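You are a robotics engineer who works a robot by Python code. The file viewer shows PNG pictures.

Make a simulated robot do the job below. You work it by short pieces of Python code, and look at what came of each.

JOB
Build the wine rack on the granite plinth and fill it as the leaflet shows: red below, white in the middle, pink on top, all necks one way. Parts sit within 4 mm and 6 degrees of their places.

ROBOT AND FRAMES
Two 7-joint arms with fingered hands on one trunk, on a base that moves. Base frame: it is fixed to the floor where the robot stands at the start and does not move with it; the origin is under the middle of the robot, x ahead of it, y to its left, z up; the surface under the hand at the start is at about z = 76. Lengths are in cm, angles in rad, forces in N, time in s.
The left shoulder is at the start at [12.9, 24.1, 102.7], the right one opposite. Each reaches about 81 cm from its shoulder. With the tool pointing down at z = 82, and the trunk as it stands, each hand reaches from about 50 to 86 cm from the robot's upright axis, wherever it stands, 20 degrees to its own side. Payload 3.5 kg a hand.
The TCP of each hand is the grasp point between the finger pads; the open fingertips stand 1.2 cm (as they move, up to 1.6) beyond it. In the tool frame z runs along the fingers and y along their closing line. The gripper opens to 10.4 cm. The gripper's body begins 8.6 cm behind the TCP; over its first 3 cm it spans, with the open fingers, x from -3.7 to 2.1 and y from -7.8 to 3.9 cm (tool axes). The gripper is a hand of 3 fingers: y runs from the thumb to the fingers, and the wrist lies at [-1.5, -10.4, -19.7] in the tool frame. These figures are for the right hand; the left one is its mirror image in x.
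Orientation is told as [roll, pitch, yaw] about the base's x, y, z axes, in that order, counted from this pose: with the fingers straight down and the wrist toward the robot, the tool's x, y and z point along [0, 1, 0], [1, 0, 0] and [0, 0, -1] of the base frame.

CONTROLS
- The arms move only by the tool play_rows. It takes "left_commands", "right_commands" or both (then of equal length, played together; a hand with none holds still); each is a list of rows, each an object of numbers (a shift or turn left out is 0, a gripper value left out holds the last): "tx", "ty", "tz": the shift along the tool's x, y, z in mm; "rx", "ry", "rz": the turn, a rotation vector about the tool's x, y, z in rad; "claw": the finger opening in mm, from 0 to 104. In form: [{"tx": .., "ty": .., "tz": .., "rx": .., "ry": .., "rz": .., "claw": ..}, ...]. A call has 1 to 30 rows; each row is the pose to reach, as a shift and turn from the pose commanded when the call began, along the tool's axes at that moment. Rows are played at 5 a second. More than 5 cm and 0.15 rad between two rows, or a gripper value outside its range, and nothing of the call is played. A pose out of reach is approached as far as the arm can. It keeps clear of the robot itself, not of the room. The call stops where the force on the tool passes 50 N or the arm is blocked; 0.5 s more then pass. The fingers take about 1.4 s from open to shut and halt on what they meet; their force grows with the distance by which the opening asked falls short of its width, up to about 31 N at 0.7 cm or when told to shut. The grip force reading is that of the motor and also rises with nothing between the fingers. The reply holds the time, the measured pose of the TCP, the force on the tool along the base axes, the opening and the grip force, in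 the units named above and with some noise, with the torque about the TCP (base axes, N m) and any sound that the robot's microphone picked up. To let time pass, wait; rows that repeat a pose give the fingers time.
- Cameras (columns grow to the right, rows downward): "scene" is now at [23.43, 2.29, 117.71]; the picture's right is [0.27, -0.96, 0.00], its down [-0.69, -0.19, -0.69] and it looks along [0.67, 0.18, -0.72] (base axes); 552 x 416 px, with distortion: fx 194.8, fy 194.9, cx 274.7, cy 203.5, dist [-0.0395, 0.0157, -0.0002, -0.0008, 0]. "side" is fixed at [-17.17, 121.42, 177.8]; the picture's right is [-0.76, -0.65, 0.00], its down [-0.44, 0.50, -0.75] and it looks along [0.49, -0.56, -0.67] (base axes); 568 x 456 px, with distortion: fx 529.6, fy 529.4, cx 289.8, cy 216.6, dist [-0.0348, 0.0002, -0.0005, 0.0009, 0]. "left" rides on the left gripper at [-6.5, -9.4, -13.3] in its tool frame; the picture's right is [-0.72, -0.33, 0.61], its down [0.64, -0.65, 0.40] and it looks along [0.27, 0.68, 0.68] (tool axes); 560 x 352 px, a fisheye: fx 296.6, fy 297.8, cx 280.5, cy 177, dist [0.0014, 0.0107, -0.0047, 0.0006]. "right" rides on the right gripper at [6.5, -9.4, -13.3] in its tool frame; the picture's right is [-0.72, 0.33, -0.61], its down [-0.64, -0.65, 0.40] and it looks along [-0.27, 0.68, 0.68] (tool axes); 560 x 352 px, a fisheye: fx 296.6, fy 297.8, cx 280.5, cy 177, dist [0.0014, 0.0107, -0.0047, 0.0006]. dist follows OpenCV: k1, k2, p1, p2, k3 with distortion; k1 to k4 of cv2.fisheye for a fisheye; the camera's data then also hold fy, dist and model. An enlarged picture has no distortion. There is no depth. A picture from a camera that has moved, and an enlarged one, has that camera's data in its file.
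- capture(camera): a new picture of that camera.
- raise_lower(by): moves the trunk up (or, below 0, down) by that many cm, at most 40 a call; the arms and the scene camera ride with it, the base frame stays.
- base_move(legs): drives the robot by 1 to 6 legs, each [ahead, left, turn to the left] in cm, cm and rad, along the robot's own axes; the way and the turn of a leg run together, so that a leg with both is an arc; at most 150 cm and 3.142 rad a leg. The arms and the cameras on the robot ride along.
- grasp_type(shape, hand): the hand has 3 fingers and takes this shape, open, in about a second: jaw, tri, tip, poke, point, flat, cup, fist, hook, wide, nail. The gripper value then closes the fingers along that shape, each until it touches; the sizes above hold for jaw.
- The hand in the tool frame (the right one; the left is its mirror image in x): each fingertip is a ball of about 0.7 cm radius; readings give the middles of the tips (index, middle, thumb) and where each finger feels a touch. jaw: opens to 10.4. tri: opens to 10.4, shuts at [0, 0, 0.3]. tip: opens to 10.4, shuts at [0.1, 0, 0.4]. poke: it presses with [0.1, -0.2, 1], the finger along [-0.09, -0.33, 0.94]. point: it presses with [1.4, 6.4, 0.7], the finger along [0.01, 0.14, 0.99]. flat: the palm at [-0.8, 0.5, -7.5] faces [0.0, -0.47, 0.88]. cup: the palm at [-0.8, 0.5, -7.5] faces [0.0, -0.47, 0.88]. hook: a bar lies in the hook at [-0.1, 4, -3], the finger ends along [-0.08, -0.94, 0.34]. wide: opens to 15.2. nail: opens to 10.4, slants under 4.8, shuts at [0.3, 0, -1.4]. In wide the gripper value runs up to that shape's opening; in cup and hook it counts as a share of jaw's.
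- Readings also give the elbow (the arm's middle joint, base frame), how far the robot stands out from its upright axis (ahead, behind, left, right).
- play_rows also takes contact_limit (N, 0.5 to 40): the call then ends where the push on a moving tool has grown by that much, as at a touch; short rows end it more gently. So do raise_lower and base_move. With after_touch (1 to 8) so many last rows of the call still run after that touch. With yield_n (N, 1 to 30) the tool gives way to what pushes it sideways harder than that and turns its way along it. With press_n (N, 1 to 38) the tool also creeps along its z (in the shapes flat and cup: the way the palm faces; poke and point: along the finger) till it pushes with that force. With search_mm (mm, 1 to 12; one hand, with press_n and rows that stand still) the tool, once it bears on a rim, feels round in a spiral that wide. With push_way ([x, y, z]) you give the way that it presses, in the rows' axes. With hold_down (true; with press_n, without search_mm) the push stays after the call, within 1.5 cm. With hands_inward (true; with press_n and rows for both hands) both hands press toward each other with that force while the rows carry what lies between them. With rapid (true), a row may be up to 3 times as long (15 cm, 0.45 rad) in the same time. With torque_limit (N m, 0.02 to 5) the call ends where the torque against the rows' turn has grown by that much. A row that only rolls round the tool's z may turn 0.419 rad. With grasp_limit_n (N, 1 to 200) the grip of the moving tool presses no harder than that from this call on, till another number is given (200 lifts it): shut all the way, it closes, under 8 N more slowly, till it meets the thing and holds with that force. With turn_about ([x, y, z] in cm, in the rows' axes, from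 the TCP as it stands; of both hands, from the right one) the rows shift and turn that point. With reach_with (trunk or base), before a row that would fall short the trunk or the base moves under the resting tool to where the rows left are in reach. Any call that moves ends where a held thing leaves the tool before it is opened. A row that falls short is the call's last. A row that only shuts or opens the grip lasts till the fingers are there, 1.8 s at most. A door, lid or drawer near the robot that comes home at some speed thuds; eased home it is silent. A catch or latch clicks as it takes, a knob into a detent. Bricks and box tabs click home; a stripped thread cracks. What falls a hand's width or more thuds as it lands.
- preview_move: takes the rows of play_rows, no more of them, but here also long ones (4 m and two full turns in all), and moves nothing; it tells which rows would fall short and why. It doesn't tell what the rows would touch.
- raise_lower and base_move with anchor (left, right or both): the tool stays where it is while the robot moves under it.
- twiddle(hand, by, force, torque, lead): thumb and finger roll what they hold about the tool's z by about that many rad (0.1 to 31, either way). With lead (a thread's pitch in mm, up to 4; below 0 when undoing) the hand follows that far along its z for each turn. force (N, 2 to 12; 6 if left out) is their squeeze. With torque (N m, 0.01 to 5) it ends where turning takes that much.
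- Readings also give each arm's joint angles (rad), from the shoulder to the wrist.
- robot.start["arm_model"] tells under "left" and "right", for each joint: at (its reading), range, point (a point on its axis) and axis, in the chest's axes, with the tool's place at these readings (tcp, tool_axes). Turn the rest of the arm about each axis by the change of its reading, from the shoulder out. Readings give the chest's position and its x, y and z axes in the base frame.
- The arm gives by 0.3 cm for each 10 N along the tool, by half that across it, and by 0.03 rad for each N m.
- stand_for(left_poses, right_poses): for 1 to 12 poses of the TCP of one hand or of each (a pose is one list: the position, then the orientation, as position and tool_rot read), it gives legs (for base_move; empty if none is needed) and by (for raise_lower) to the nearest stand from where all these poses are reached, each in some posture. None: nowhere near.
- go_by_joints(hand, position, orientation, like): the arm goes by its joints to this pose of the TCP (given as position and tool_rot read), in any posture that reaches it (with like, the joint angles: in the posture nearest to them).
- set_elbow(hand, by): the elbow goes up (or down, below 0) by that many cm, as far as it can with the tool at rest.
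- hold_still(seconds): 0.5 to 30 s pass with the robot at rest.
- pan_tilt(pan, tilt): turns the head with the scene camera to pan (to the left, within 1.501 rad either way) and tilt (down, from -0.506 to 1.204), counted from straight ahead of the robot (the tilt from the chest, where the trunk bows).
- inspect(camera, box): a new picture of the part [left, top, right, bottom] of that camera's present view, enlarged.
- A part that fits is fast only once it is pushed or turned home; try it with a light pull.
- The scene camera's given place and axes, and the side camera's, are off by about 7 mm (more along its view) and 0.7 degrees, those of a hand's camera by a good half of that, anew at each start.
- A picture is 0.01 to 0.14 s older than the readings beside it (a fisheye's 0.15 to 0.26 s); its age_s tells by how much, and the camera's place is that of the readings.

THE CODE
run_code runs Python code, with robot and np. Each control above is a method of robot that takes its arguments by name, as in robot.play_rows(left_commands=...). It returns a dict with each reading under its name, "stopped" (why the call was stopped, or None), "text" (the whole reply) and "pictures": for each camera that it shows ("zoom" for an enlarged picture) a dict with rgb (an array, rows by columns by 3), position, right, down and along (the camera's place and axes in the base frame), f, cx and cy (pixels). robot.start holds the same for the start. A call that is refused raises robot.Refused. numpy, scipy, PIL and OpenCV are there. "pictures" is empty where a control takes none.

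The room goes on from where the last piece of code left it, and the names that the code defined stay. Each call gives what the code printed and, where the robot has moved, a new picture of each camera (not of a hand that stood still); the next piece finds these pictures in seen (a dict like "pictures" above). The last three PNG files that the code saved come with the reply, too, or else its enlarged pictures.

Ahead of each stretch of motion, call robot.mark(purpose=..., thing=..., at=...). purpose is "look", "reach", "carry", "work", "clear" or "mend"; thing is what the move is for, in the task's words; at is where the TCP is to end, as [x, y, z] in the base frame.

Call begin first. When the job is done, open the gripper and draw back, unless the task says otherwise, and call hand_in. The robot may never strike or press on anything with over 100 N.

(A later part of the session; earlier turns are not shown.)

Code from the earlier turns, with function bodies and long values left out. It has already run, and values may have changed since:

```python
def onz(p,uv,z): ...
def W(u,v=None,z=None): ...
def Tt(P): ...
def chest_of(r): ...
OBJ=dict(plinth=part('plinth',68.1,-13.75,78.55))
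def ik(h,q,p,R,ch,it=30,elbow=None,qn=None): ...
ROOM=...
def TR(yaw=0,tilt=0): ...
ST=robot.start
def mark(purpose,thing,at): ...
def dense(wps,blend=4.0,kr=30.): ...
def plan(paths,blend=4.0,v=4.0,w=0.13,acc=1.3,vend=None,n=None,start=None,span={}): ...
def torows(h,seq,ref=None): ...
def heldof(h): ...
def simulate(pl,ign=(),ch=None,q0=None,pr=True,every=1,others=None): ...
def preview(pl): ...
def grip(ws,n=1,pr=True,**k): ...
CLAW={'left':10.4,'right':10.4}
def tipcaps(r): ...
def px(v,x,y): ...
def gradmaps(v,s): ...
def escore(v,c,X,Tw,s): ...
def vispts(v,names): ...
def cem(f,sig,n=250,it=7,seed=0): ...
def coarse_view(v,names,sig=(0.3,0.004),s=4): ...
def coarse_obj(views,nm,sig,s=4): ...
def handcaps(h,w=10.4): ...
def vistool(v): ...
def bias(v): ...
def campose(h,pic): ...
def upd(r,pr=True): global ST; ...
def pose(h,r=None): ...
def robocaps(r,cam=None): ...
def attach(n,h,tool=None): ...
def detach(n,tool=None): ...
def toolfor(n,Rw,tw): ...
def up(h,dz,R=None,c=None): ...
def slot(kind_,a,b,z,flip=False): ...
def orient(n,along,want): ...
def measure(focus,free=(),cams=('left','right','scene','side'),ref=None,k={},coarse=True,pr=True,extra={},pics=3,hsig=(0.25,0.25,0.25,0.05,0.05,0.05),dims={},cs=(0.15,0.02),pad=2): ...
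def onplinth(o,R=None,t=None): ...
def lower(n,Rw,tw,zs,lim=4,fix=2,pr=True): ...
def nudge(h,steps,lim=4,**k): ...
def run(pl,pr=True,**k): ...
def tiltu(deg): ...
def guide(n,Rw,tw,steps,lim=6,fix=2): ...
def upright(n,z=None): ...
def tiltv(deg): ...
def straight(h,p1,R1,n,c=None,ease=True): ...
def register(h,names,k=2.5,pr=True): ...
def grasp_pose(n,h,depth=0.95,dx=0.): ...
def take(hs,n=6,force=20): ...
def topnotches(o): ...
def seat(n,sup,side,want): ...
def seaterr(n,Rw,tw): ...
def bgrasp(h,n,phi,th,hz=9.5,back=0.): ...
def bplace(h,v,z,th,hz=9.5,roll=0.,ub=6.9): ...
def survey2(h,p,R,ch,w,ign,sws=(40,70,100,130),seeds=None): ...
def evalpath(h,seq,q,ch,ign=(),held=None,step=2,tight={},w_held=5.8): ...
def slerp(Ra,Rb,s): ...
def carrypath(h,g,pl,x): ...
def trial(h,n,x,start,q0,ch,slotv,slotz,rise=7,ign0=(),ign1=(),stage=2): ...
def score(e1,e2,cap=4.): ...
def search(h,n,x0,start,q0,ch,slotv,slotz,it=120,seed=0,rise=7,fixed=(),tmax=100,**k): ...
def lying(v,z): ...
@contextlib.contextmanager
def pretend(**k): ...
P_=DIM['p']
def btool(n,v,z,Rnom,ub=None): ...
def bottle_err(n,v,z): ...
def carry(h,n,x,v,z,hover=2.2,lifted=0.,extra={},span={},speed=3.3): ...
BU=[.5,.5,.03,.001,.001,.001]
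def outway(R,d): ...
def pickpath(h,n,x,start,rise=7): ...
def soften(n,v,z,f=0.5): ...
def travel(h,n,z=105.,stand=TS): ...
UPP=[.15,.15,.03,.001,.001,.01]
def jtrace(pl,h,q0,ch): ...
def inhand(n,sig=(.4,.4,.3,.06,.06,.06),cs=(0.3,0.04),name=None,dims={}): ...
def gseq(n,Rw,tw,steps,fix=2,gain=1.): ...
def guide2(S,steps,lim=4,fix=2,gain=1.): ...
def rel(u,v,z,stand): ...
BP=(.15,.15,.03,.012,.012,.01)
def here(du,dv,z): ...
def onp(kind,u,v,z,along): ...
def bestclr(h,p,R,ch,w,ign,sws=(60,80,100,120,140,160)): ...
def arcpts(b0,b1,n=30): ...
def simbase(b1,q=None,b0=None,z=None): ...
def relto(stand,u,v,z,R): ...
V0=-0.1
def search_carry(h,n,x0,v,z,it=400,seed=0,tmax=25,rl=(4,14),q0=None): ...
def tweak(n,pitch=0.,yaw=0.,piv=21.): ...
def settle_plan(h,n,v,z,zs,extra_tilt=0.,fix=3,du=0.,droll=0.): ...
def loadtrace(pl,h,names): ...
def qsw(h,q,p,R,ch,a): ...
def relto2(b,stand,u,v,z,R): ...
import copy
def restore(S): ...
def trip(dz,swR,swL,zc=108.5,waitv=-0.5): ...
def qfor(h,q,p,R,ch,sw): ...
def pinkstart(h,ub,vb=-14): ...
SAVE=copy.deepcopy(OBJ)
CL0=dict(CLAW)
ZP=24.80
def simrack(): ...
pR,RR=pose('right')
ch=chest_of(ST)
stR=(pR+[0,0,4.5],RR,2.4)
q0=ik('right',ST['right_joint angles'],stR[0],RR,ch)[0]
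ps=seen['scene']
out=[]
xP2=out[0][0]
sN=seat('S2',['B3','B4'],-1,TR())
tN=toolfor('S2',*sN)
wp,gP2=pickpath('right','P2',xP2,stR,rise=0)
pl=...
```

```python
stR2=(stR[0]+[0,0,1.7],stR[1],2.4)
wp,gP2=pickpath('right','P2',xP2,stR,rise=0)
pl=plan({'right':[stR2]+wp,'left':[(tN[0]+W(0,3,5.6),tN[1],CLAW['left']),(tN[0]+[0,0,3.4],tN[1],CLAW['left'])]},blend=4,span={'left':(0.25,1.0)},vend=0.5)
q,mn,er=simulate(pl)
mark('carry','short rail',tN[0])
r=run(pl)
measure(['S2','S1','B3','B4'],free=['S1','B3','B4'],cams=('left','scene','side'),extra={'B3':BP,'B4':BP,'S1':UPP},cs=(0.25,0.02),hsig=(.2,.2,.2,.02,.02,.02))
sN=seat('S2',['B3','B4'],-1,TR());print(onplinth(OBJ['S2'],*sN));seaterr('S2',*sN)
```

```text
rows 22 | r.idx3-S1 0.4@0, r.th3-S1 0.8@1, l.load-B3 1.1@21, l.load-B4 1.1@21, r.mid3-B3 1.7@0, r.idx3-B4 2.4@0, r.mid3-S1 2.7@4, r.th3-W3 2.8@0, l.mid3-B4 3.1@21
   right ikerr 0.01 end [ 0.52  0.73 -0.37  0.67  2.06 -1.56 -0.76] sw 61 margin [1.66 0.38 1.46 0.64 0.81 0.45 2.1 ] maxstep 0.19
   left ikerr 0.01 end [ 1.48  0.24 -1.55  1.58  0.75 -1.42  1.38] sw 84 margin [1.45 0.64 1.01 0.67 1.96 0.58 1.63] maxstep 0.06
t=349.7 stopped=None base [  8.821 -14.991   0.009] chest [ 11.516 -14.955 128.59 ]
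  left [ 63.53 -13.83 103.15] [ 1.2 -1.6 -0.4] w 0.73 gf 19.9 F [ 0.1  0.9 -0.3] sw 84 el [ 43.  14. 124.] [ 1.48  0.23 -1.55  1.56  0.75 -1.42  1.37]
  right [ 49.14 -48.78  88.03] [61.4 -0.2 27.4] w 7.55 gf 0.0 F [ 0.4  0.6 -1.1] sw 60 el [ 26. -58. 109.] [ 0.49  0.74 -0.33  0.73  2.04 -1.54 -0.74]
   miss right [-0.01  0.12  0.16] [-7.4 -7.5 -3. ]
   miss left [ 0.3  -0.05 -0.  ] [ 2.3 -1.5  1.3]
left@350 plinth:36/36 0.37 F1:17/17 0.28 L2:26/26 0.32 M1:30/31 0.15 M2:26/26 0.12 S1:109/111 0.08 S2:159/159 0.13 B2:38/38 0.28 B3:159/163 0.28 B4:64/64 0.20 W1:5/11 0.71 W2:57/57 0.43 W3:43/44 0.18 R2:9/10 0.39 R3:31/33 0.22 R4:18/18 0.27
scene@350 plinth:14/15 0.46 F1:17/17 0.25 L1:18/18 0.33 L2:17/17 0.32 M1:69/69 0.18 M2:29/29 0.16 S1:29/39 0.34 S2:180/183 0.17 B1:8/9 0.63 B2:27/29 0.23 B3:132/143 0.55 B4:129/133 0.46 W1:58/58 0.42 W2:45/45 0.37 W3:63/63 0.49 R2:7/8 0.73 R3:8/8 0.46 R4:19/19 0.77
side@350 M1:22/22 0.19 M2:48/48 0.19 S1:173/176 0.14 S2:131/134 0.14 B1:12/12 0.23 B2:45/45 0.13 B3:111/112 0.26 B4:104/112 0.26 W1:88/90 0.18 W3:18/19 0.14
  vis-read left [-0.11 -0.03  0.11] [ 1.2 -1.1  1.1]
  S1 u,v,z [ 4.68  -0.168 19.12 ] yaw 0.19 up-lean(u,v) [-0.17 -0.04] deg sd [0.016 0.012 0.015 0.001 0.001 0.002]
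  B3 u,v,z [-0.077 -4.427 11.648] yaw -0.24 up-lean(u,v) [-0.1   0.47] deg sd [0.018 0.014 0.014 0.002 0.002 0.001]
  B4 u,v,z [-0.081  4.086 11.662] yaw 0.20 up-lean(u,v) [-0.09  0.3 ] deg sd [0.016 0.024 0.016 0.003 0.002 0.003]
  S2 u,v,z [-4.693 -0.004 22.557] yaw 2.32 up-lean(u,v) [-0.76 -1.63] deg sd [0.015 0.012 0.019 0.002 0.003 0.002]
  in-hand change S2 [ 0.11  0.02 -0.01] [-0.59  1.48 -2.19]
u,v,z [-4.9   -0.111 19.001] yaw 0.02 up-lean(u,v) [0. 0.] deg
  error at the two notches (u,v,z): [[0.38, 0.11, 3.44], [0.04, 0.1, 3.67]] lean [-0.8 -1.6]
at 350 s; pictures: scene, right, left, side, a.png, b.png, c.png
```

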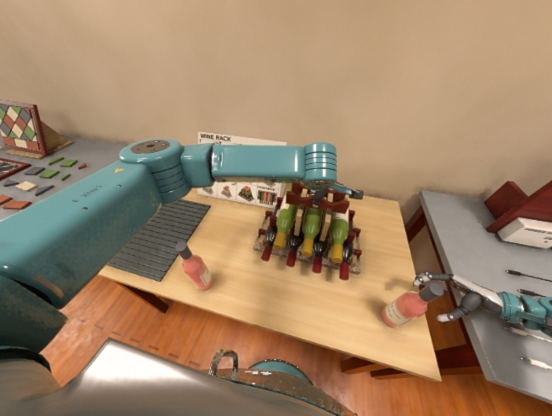

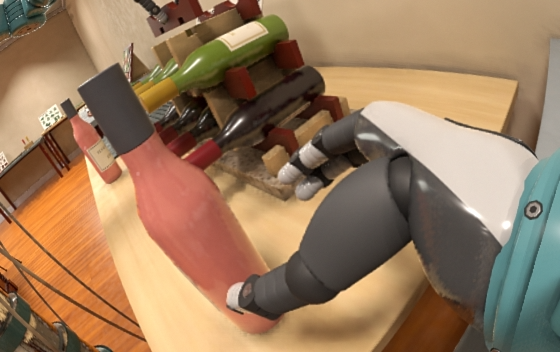

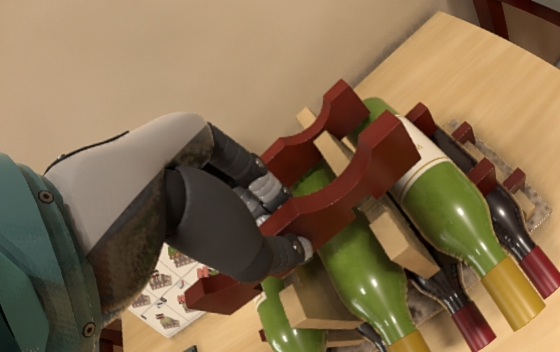

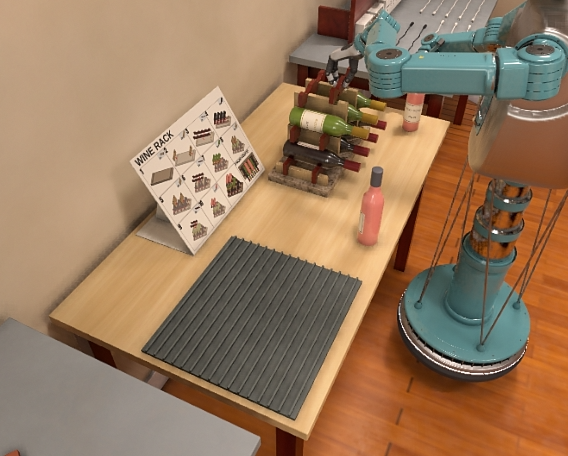

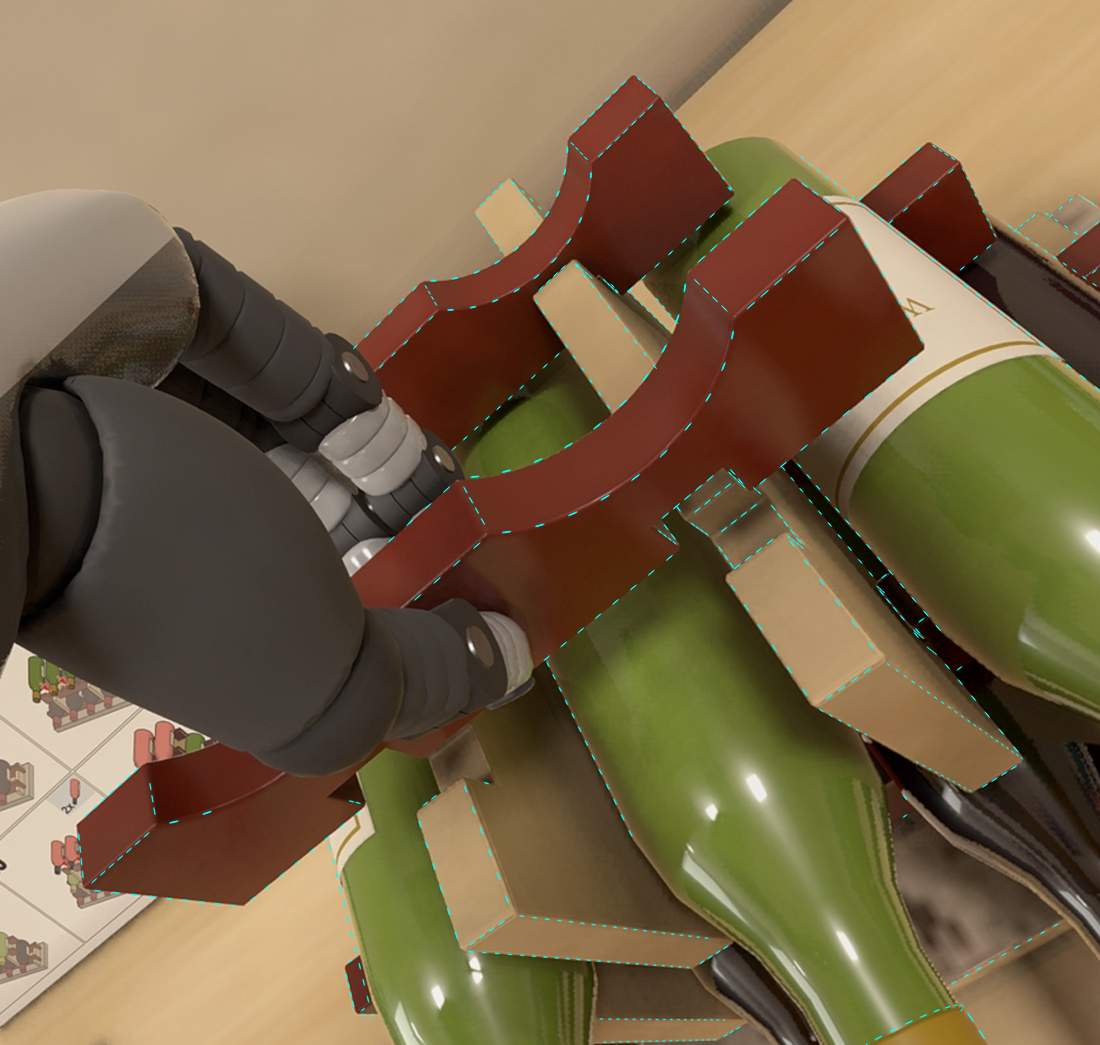

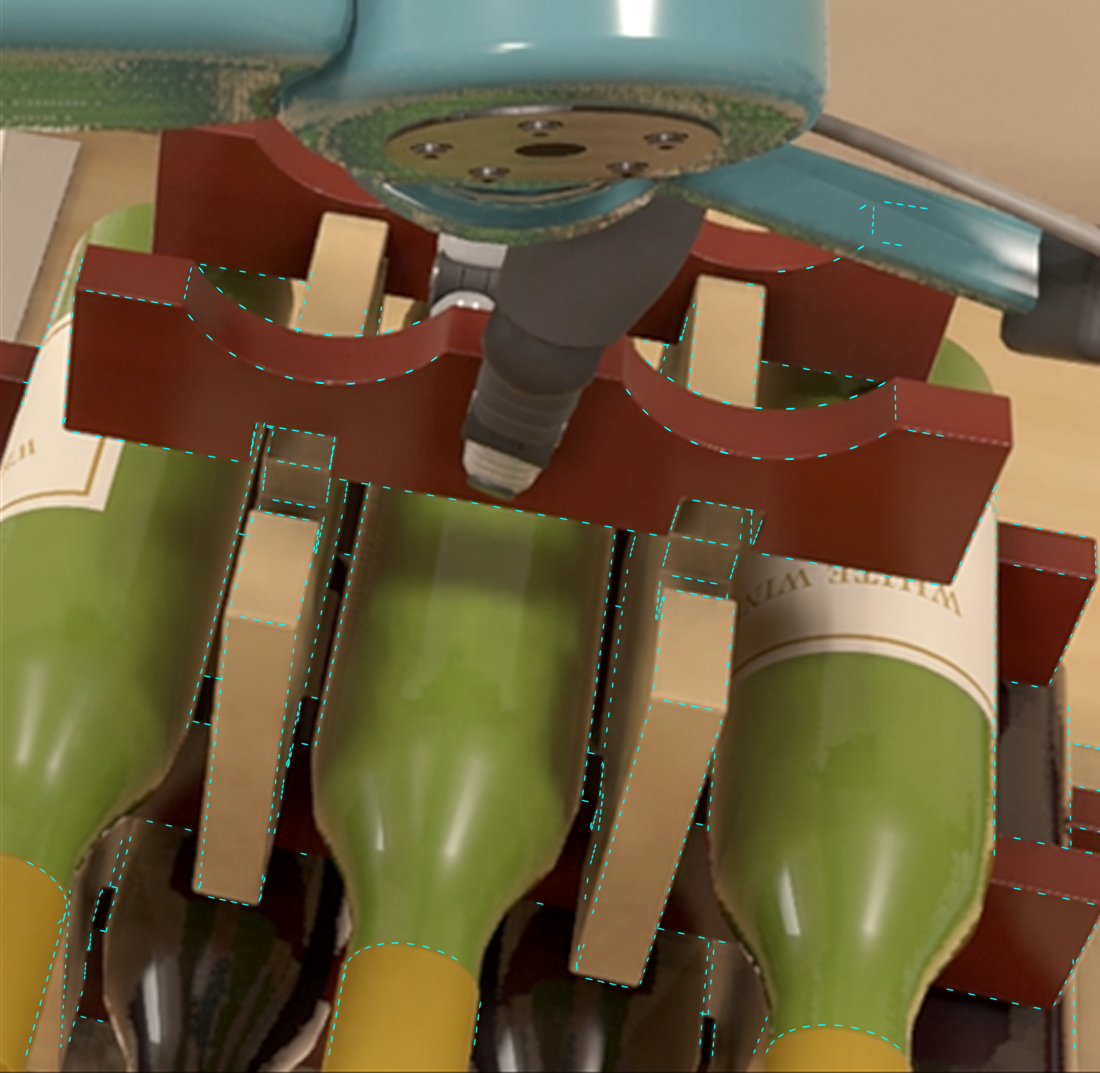

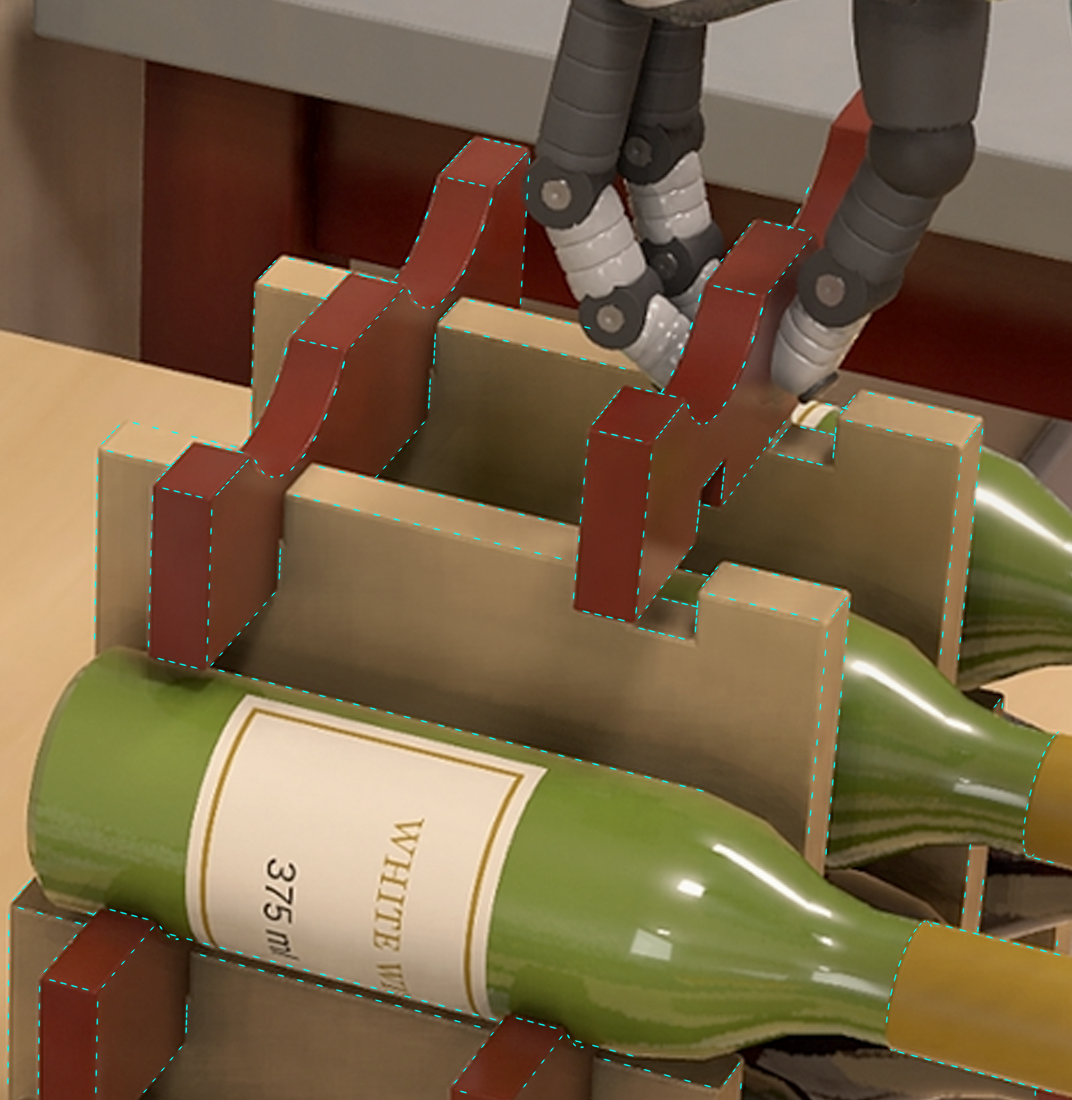

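```python
r=guide2({'S2':sN},[3.25,2.95,2.7,2.4,2.05,1.75,1.6,1.57],gain=0.95,fix=3)
measure(['S2','S1','B3','B4'],free=['B3','B4'],cams=('left','scene','side'),extra={'B3':BP,'B4':BP},cs=(0.2,0.02),hsig=(.2,.2,.2,.03,.03,.03),pics=3)
sN=seat('S2',['B3','B4'],-1,TR());print(onplinth(OBJ['S2'],*sN));seaterr('S2',*sN)
```

```text
t=351.4 stopped=
   S2 F [ 0.2 -0.4 -0.2] M [ 0.04 -0.04  0.02] | by readings u,v,z [-5.098 -0.039 20.403] yaw 0.26 up-lean(u,v) [ 0.1  -0.22] deg
left@351 plinth:37/39 0.47 F1:16/16 0.39 L2:26/26 0.15 M1:37/37 0.23 M2:42/43 0.16 S1:107/109 0.15 S2:147/148 0.15 B2:40/40 0.21 B3:158/158 0.19 B4:59/59 0.22 W1:4/8 0.69 W2:59/60 0.35 W3:37/37 0.33 R2:10/10 0.40 R3:31/32 0.17 R4:18/18 0.41
scene@351 F1:17/17 0.19 L1:17/17 0.34 L2:9/9 0.28 M1:71/71 0.17 M2:15/15 0.10 S1:28/30 0.27 S2:144/145 0.22 B1:9/9 0.98 B2:28/30 0.19 B3:123/130 0.56 B4:91/96 0.43 W1:44/45 0.62 W2:35/35 0.42 W3:56/57 0.35 R2:7/8 0.65 R3:8/8 0.45 R4:19/19 0.96
side@351 M1:22/22 0.19 M2:48/48 0.17 S1:177/180 0.17 S2:123/125 0.24 B1:11/11 0.23 B2:46/46 0.16 B3:74/74 0.16 B4:99/104 0.34 W1:87/89 0.23 W3:17/17 0.27
  vis-read left [ 0.08 -0.06  0.21] [-1.8 -3.6  0.9]
  B3 u,v,z [-0.066 -4.419 11.629] yaw -0.24 up-lean(u,v) [-0.14  0.23] deg sd [0.019 0.013 0.016 0.002 0.002 0.001]
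  B4 u,v,z [-0.091  4.078 11.656] yaw 0.20 up-lean(u,v) [-0.08  0.39] deg sd [0.017 0.03  0.018 0.003 0.002 0.003]
  S2 u,v,z [-5.018 -0.068 20.558] yaw -1.13 up-lean(u,v) [0.71 0.19] deg sd [0.016 0.012 0.021 0.003 0.004 0.002]
  in-hand change S2 [ 0.04 -0.01  0.06] [ 0.81 -0.38  1.43]
u,v,z [-4.903 -0.123 18.987] yaw 0.11 up-lean(u,v) [0. 0.] deg
  error at the two notches (u,v,z): [[-0.21, 0.06, 1.59], [-0.02, 0.05, 1.56]] lean [0.7 0.2]
at 351 s; pictures: scene, left, side, a.png, b.png, c.png
```

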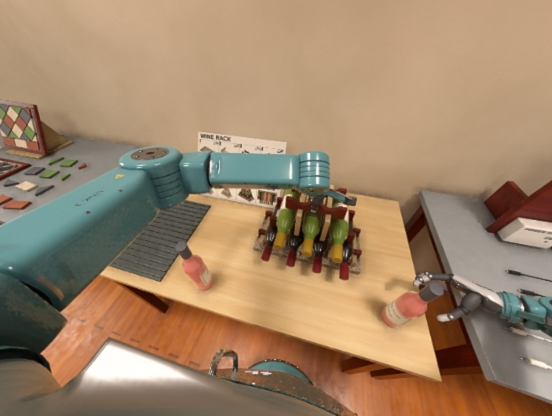

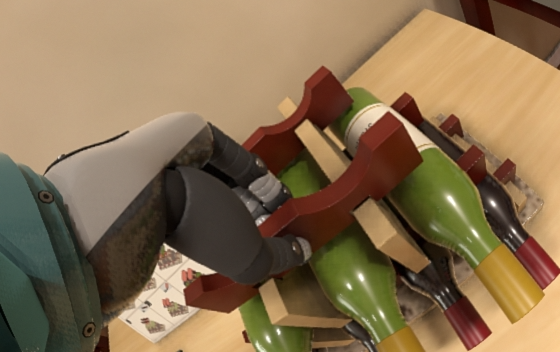

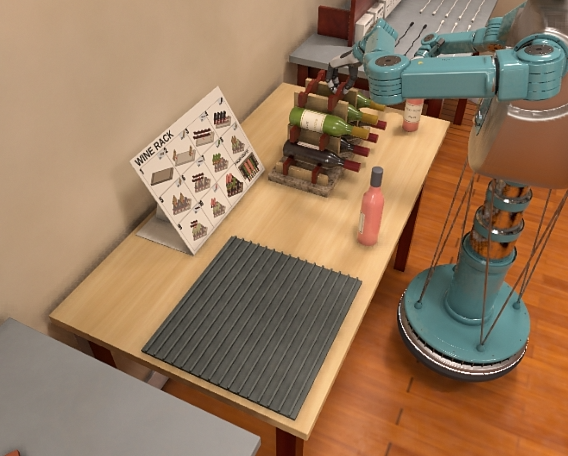

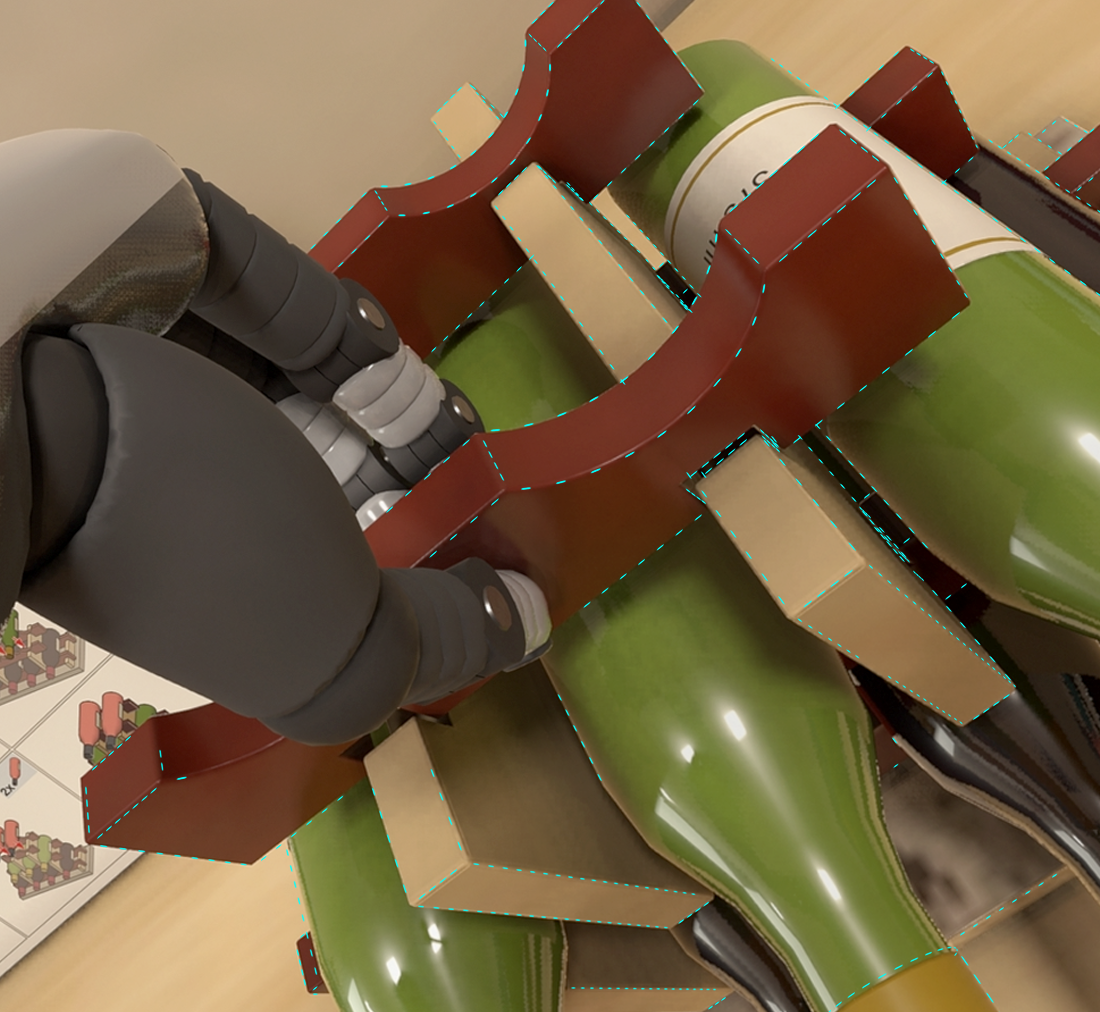

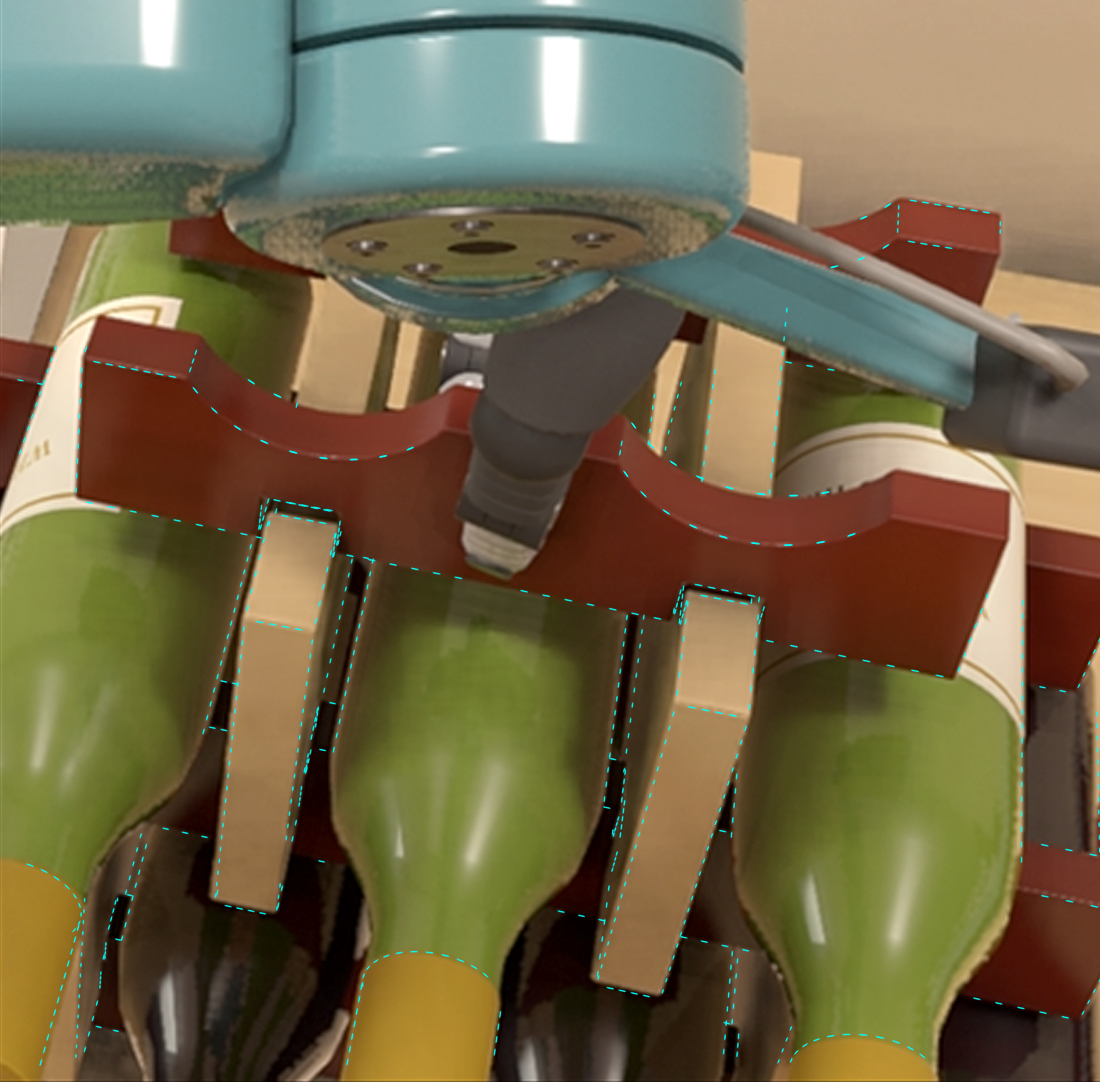

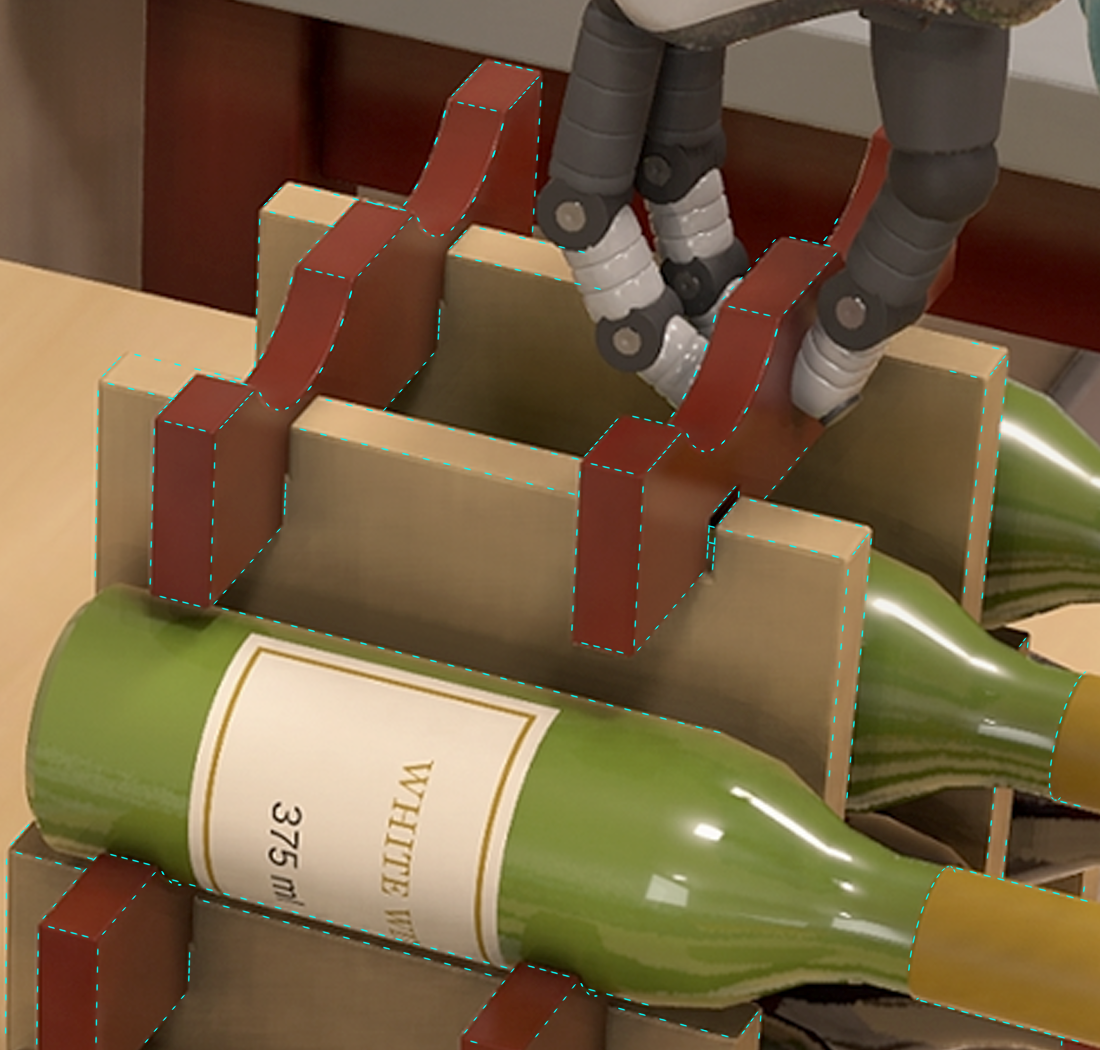

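```python
r=guide2({'S2':sN},[1.5,1.42,1.33,1.2,1.0,0.75,0.5,0.3,0.2,0.12],gain=0.85)
measure(['S2','S1','B3','B4'],cams=('left','scene','side'),cs=(0.2,0.02),hsig=(.2,.2,.2,.03,.03,.03),pics=3)
seaterr('S2',*sN)
```

```text
t=353.9 stopped=
   S2 F [-0.5 -0.6  0.7] M [-0.03  0.02  0.04] | by readings u,v,z [-4.869 -0.113 19.041] yaw -0.41 up-lean(u,v) [0.34 0.2 ] deg
left@354 plinth:38/38 0.35 F1:15/15 0.21 L1:3/3 0.22 L2:26/26 0.31 M1:32/32 0.22 M2:40/40 0.17 S1:106/107 0.10 S2:137/137 0.11 B2:39/39 0.24 B3:157/160 0.37 B4:56/56 0.23 W2:59/60 0.33 W3:33/33 0.46 R2:6/7 0.35 R3:34/35 0.22 R4:17/17 0.42
scene@354 F1:17/17 0.15 L1:15/15 0.34 L2:6/6 0.35 M1:71/71 0.16 M2:10/10 0.34 S1:29/30 0.09 S2:100/103 0.16 B1:7/8 0.27 B2:27/30 0.24 B3:106/111 0.53 B4:85/89 0.43 W1:30/35 0.74 W2:30/31 0.41 W3:51/52 0.40 R2:9/9 1.08 R3:6/6 0.36 R4:19/19 0.87
side@354 M1:22/22 0.19 M2:48/48 0.23 S1:176/180 0.13 S2:112/115 0.16 B1:11/11 0.26 B2:46/46 0.17 B3:75/75 0.23 B4:104/108 0.33 W1:83/85 0.22 W3:16/16 0.17
  vis-read left [ 0.   -0.04  0.01] [-1.6 -2.2  1.1]
  S2 u,v,z [-4.891 -0.138 19.121] yaw -0.31 up-lean(u,v) [ 0.41 -0.23] deg sd [0.015 0.011 0.02  0.003 0.004 0.002]
  in-hand change S2 [ 0.02 -0.03 -0.07] [ 0.21  0.53 -0.03]
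  error at the two notches (u,v,z): [[-0.02, -0.01, 0.12], [0.04, -0.01, 0.15]] lean [ 0.4 -0.2]
at 354 s; pictures: scene, left, side, a.png, b.png, c.png
```

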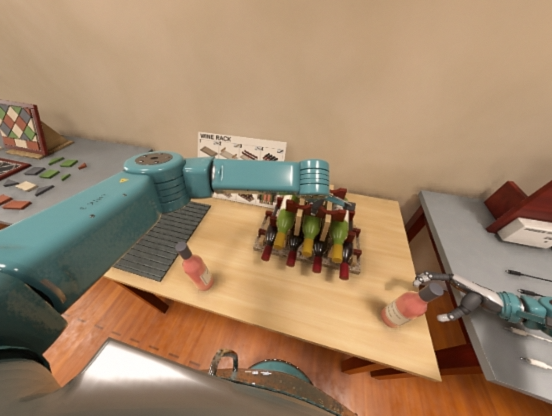

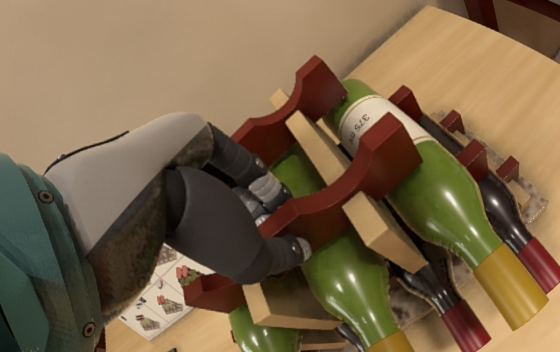

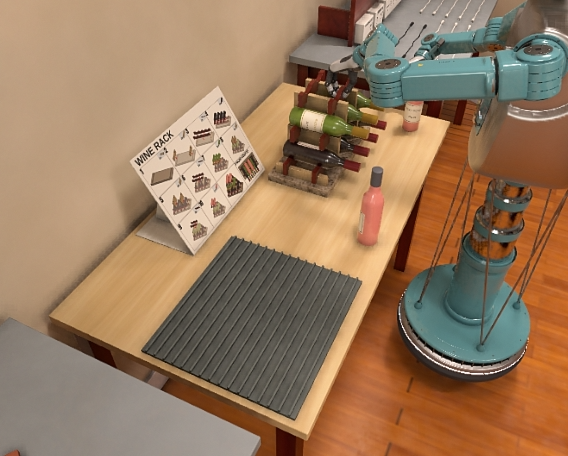

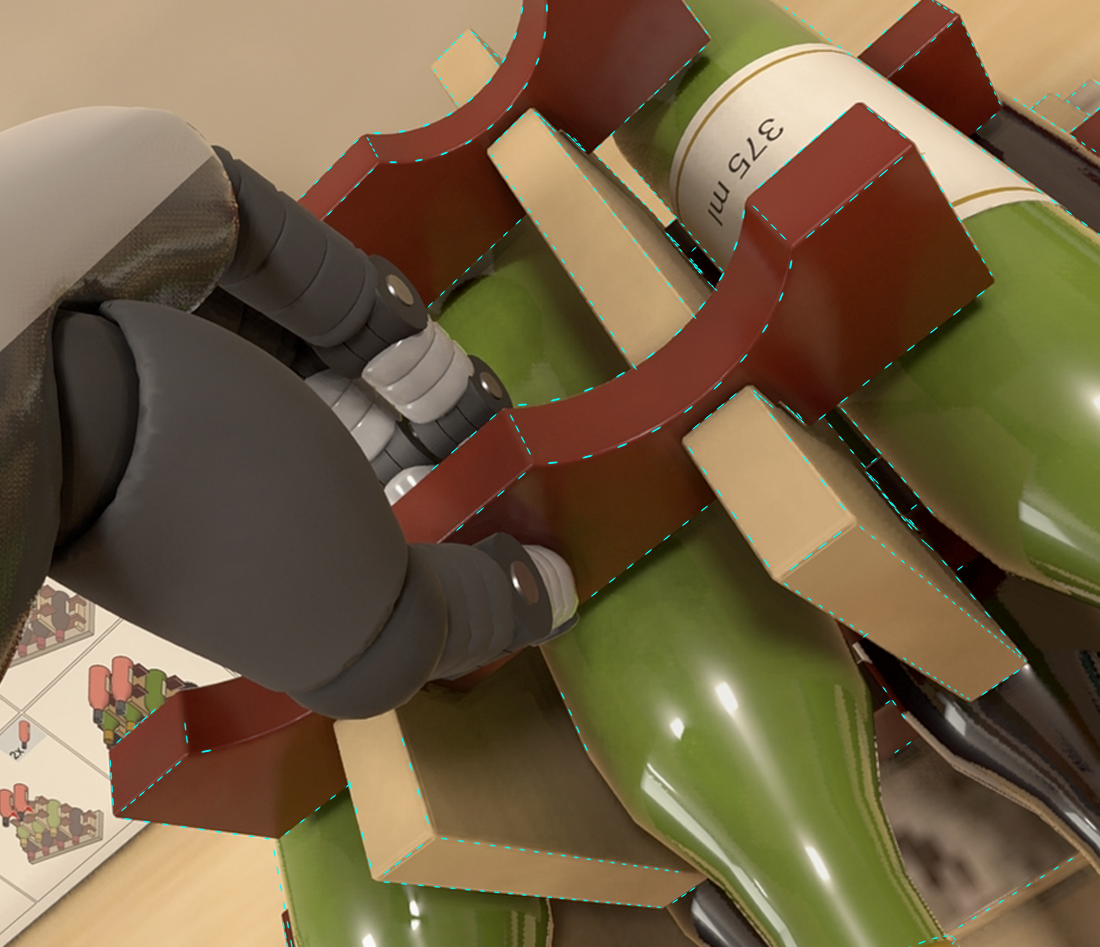

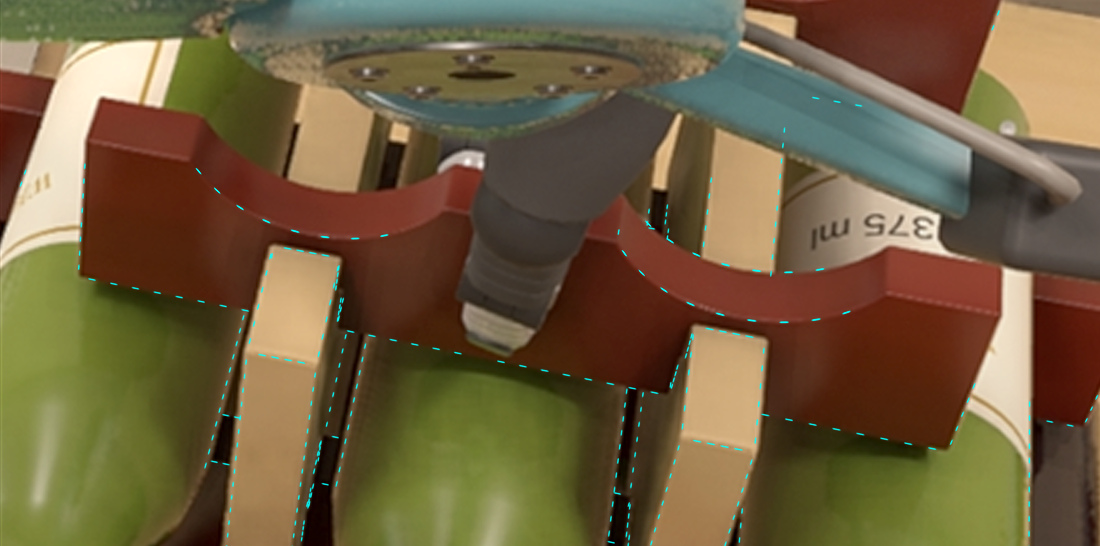

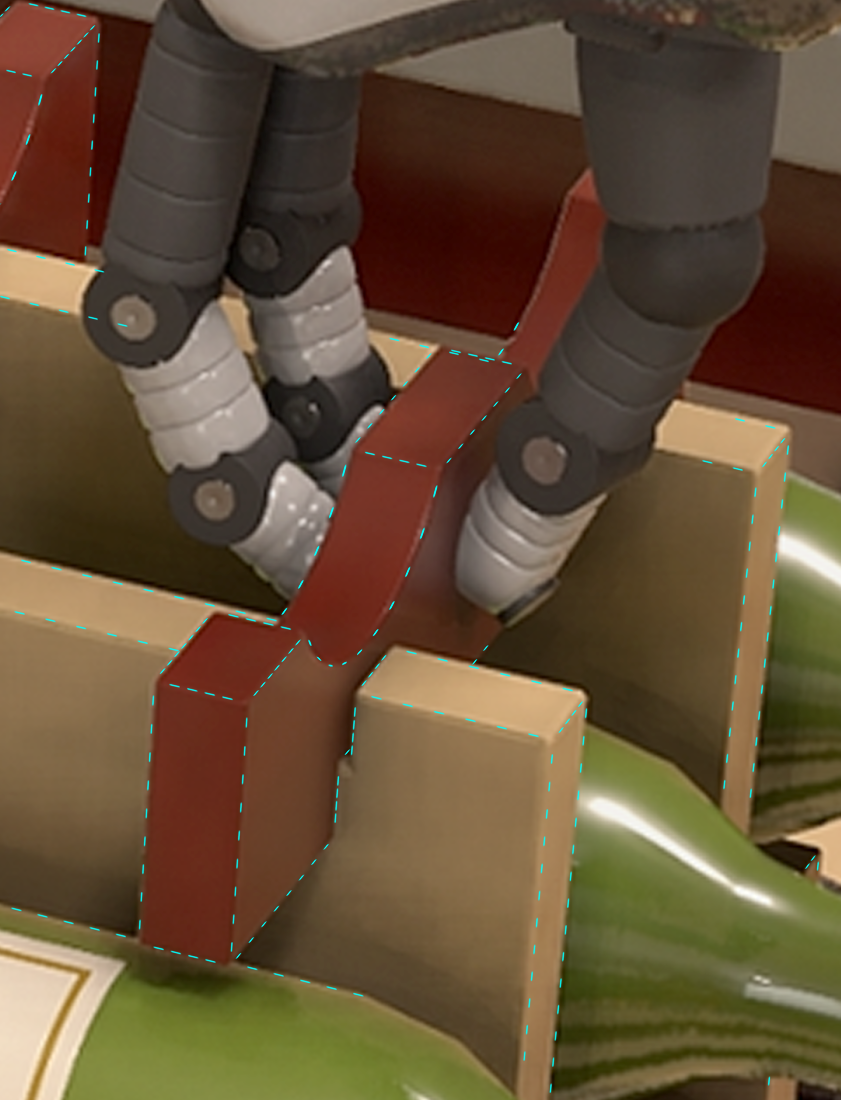

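```python
detach('S2');upright('S2');print(onplinth(OBJ['S2']))
mark('clear','short rail',pose('left')[0]+[0,0,6])
grip({'left':2.4},n=1)
print(Tt(OBJ['P2']['t']))
measure(['P2'],free=['P2'],cams=('right','scene','side'),extra={'P2':BU},pics=1)
print(Tt(OBJ['P2']['t']))
ZP=19.12+5.68
SAVE=copy.deepcopy(OBJ);CL0=dict(CLAW)
OBJ['P2']=lying(-0.14-P_/2,ZP)
pL,RL=pose('left');ch=chest_of(ST)
stL=(pL+[0,0,6],RL,2.4);q0=ik('left',ST['left_joint angles'],stL[0],RL,ch)[0]
out=[]
for sd_,phi,v1 in ((1,-140,[2.4,30,6.4]),(2,-110,[3,28,10]),(3,-90,[0.7,26,8])):
    x0={'phi': phi, 'th': 28, 'v1': v1, 's1': 0.5, 'lift': 7, 'over': 5, 's2': 0.5, 'v2': [0,8,11], 'r2': [0,0,0], 'roll': 11, 'cw': 7.6}
    out.append(search('left','P1',x0,stL,q0,ch,-0.14+P_/2,ZP,it=400,rise=0,seed=sd_,tmax=25,fixed=('th',)))
restore(SAVE);CLAW.update(CL0)
```

```text
u,v,z [-4.891 -0.138 19.121] yaw -0.31 up-lean(u,v) [0. 0.] deg
t=355.1 stopped=None base [  8.821 -14.991   0.009] chest [ 11.503 -14.962 128.59 ]
  left [ 63.27 -13.93  99.78] [-0.2 -1.4 -1.6] w 2.4 gf 0.0 F [ 0.4  0.3 -0.8] sw 83 el [ 42.  14. 121.] [ 1.41  0.25 -1.57  1.55  0.69 -1.34  1.38]
  right [ 49.16 -48.8   88.05] [61.4 -0.1 27.4] w 7.55 gf 0.1 F [-0.   0.2  0.2] sw 60 el [ 26. -58. 109.] [ 0.49  0.74 -0.33  0.73  2.04 -1.54 -0.74]
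   tips left [[-0.58, 1.92, 0.46], [1.08, 2.01, 0.46], [0.03, -2.03, 0.23]] []
[ 46.116 -43.157  76.058]
right@355 plinth:47/48 0.41 F1:35/41 0.31 L1:47/48 0.39 L2:6/6 0.07 M1:80/82 0.38 M2:28/30 0.49 S2:10/10 0.44 B1:57/64 0.29 B2:16/16 0.31 B3:41/41 0.43 B4:38/39 0.35 W1:12/12 0.49 W2:85/90 0.28 W3:17/17 0.64 R1:13/14 0.16 R2:27/27 0.36 R3:36/36 0.47 R4:82/83 0.40 P1:133/138 0.18 P2:116/119 0.12
scene@355 P2:138/138 0.17
side@355 P2:43/43 0.50
  vis-read right [ 0.14 -0.24 -0.14] [-1.4 -2.3 -0.4]
  P2 u,v,z [-21.992 -29.344  -2.066] axis [0.002 0.001 1.   ] sd [0.02  0.042 0.017 0.001 0.001 0.001]
[ 46.122 -43.381  76.07 ]
P1 left score 5.8 {'phi': -124.85, 'th': 28, 'v1': [2.25, 29.48, 7.13], 's1': 0.52, 'lift': 3.12, 'over': 6.05, 's2': 0.44, 'v2': [2.98, 7.5, 10.48], 'r2': [0.23, -0.09, -0.05], 'roll': 11.08, 'cw': 7.6}
    {'ok': np.True_, 'err': 0.05, 'q': [0.61, 0.93, -1.2, 0.82, 2.71, -1.39, -1.05], 'clr': 3.29, 'who': 'th3-P1@24/25', 'dq': 0.26, 'rows': 25, 'mg': 0.16, 'mgp': 0.16, 'sw': 107.73}
    {'ok': np.True_, 'err': 0.01, 'q': [1.24, 0.57, -1.27, 1.49, 1.53, -0.7, -0.97], 'clr': 3.12, 'who': 'load-S1@18/19', 'dq': 0.15, 'rows': 19, 'mg': 0.97, 'mgp': 0.15, 'sw': 73.81}
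P1 left score 6.2 {'phi': -123.35, 'th': 28, 'v1': [12.49, 16.83, 8.27], 's1': 0.41, 'lift': 5.1, 'over': 5.0, 's2': 0.49, 'v2': [-1.63, 5.38, 11.7], 'r2': [0, 0, 0], 'roll': 5.0, 'cw': 7.6}
    {'ok': np.True_, 'err': 0.01, 'q': [0.52, 0.93, -1.04, 0.85, 2.61, -1.38, -1.01], 'clr': 3.29, 'who': 'th3-P1@23/24', 'dq': 0.23, 'rows': 24, 'mg': 0.25, 'mgp': 0.25, 'sw': 101.86}
    {'ok': np.True_, 'err': 0.01, 'q': [1.21, 0.51, -1.18, 1.49, 1.36, -0.85, -0.9], 'clr': 3.12, 'who': 'load-S1@18/19', 'dq': 0.17, 'rows': 19, 'mg': 0.91, 'mgp': 0.23, 'sw': 68.59}
P1 left score 5.8 {'phi': -122.87, 'th': 28, 'v1': [7.44, 28.77, 3.96], 's1': 0.41, 'lift': 3.0, 'over': 5.0, 's2': 0.59, 'v2': [0.92, 10.35, 10.19], 'r2': [0.13, 0.46, -0.02], 'roll': 5.0, 'cw': 7.6}
    {'ok': np.True_, 'err': 0.01, 'q': [0.55, 0.95, -1.12, 0.86, 2.68, -1.36, -1.03], 'clr': 3.29, 'who': 'th3-P1@25/26', 'dq': 0.24, 'rows': 26, 'mg': 0.18, 'mgp': 0.18, 'sw': 105.77}
    {'ok': np.True_, 'err': 0.01, 'q': [1.27, 0.53, -1.26, 1.49, 1.41, -0.8, -0.89], 'clr': 3.12, 'who': 'load-S1@19/20', 'dq': 0.11, 'rows': 20, 'mg': 0.93, 'mgp': 0.18, 'sw': 72.97}
at 355 s; pictures: scene, left, side, a.png
```

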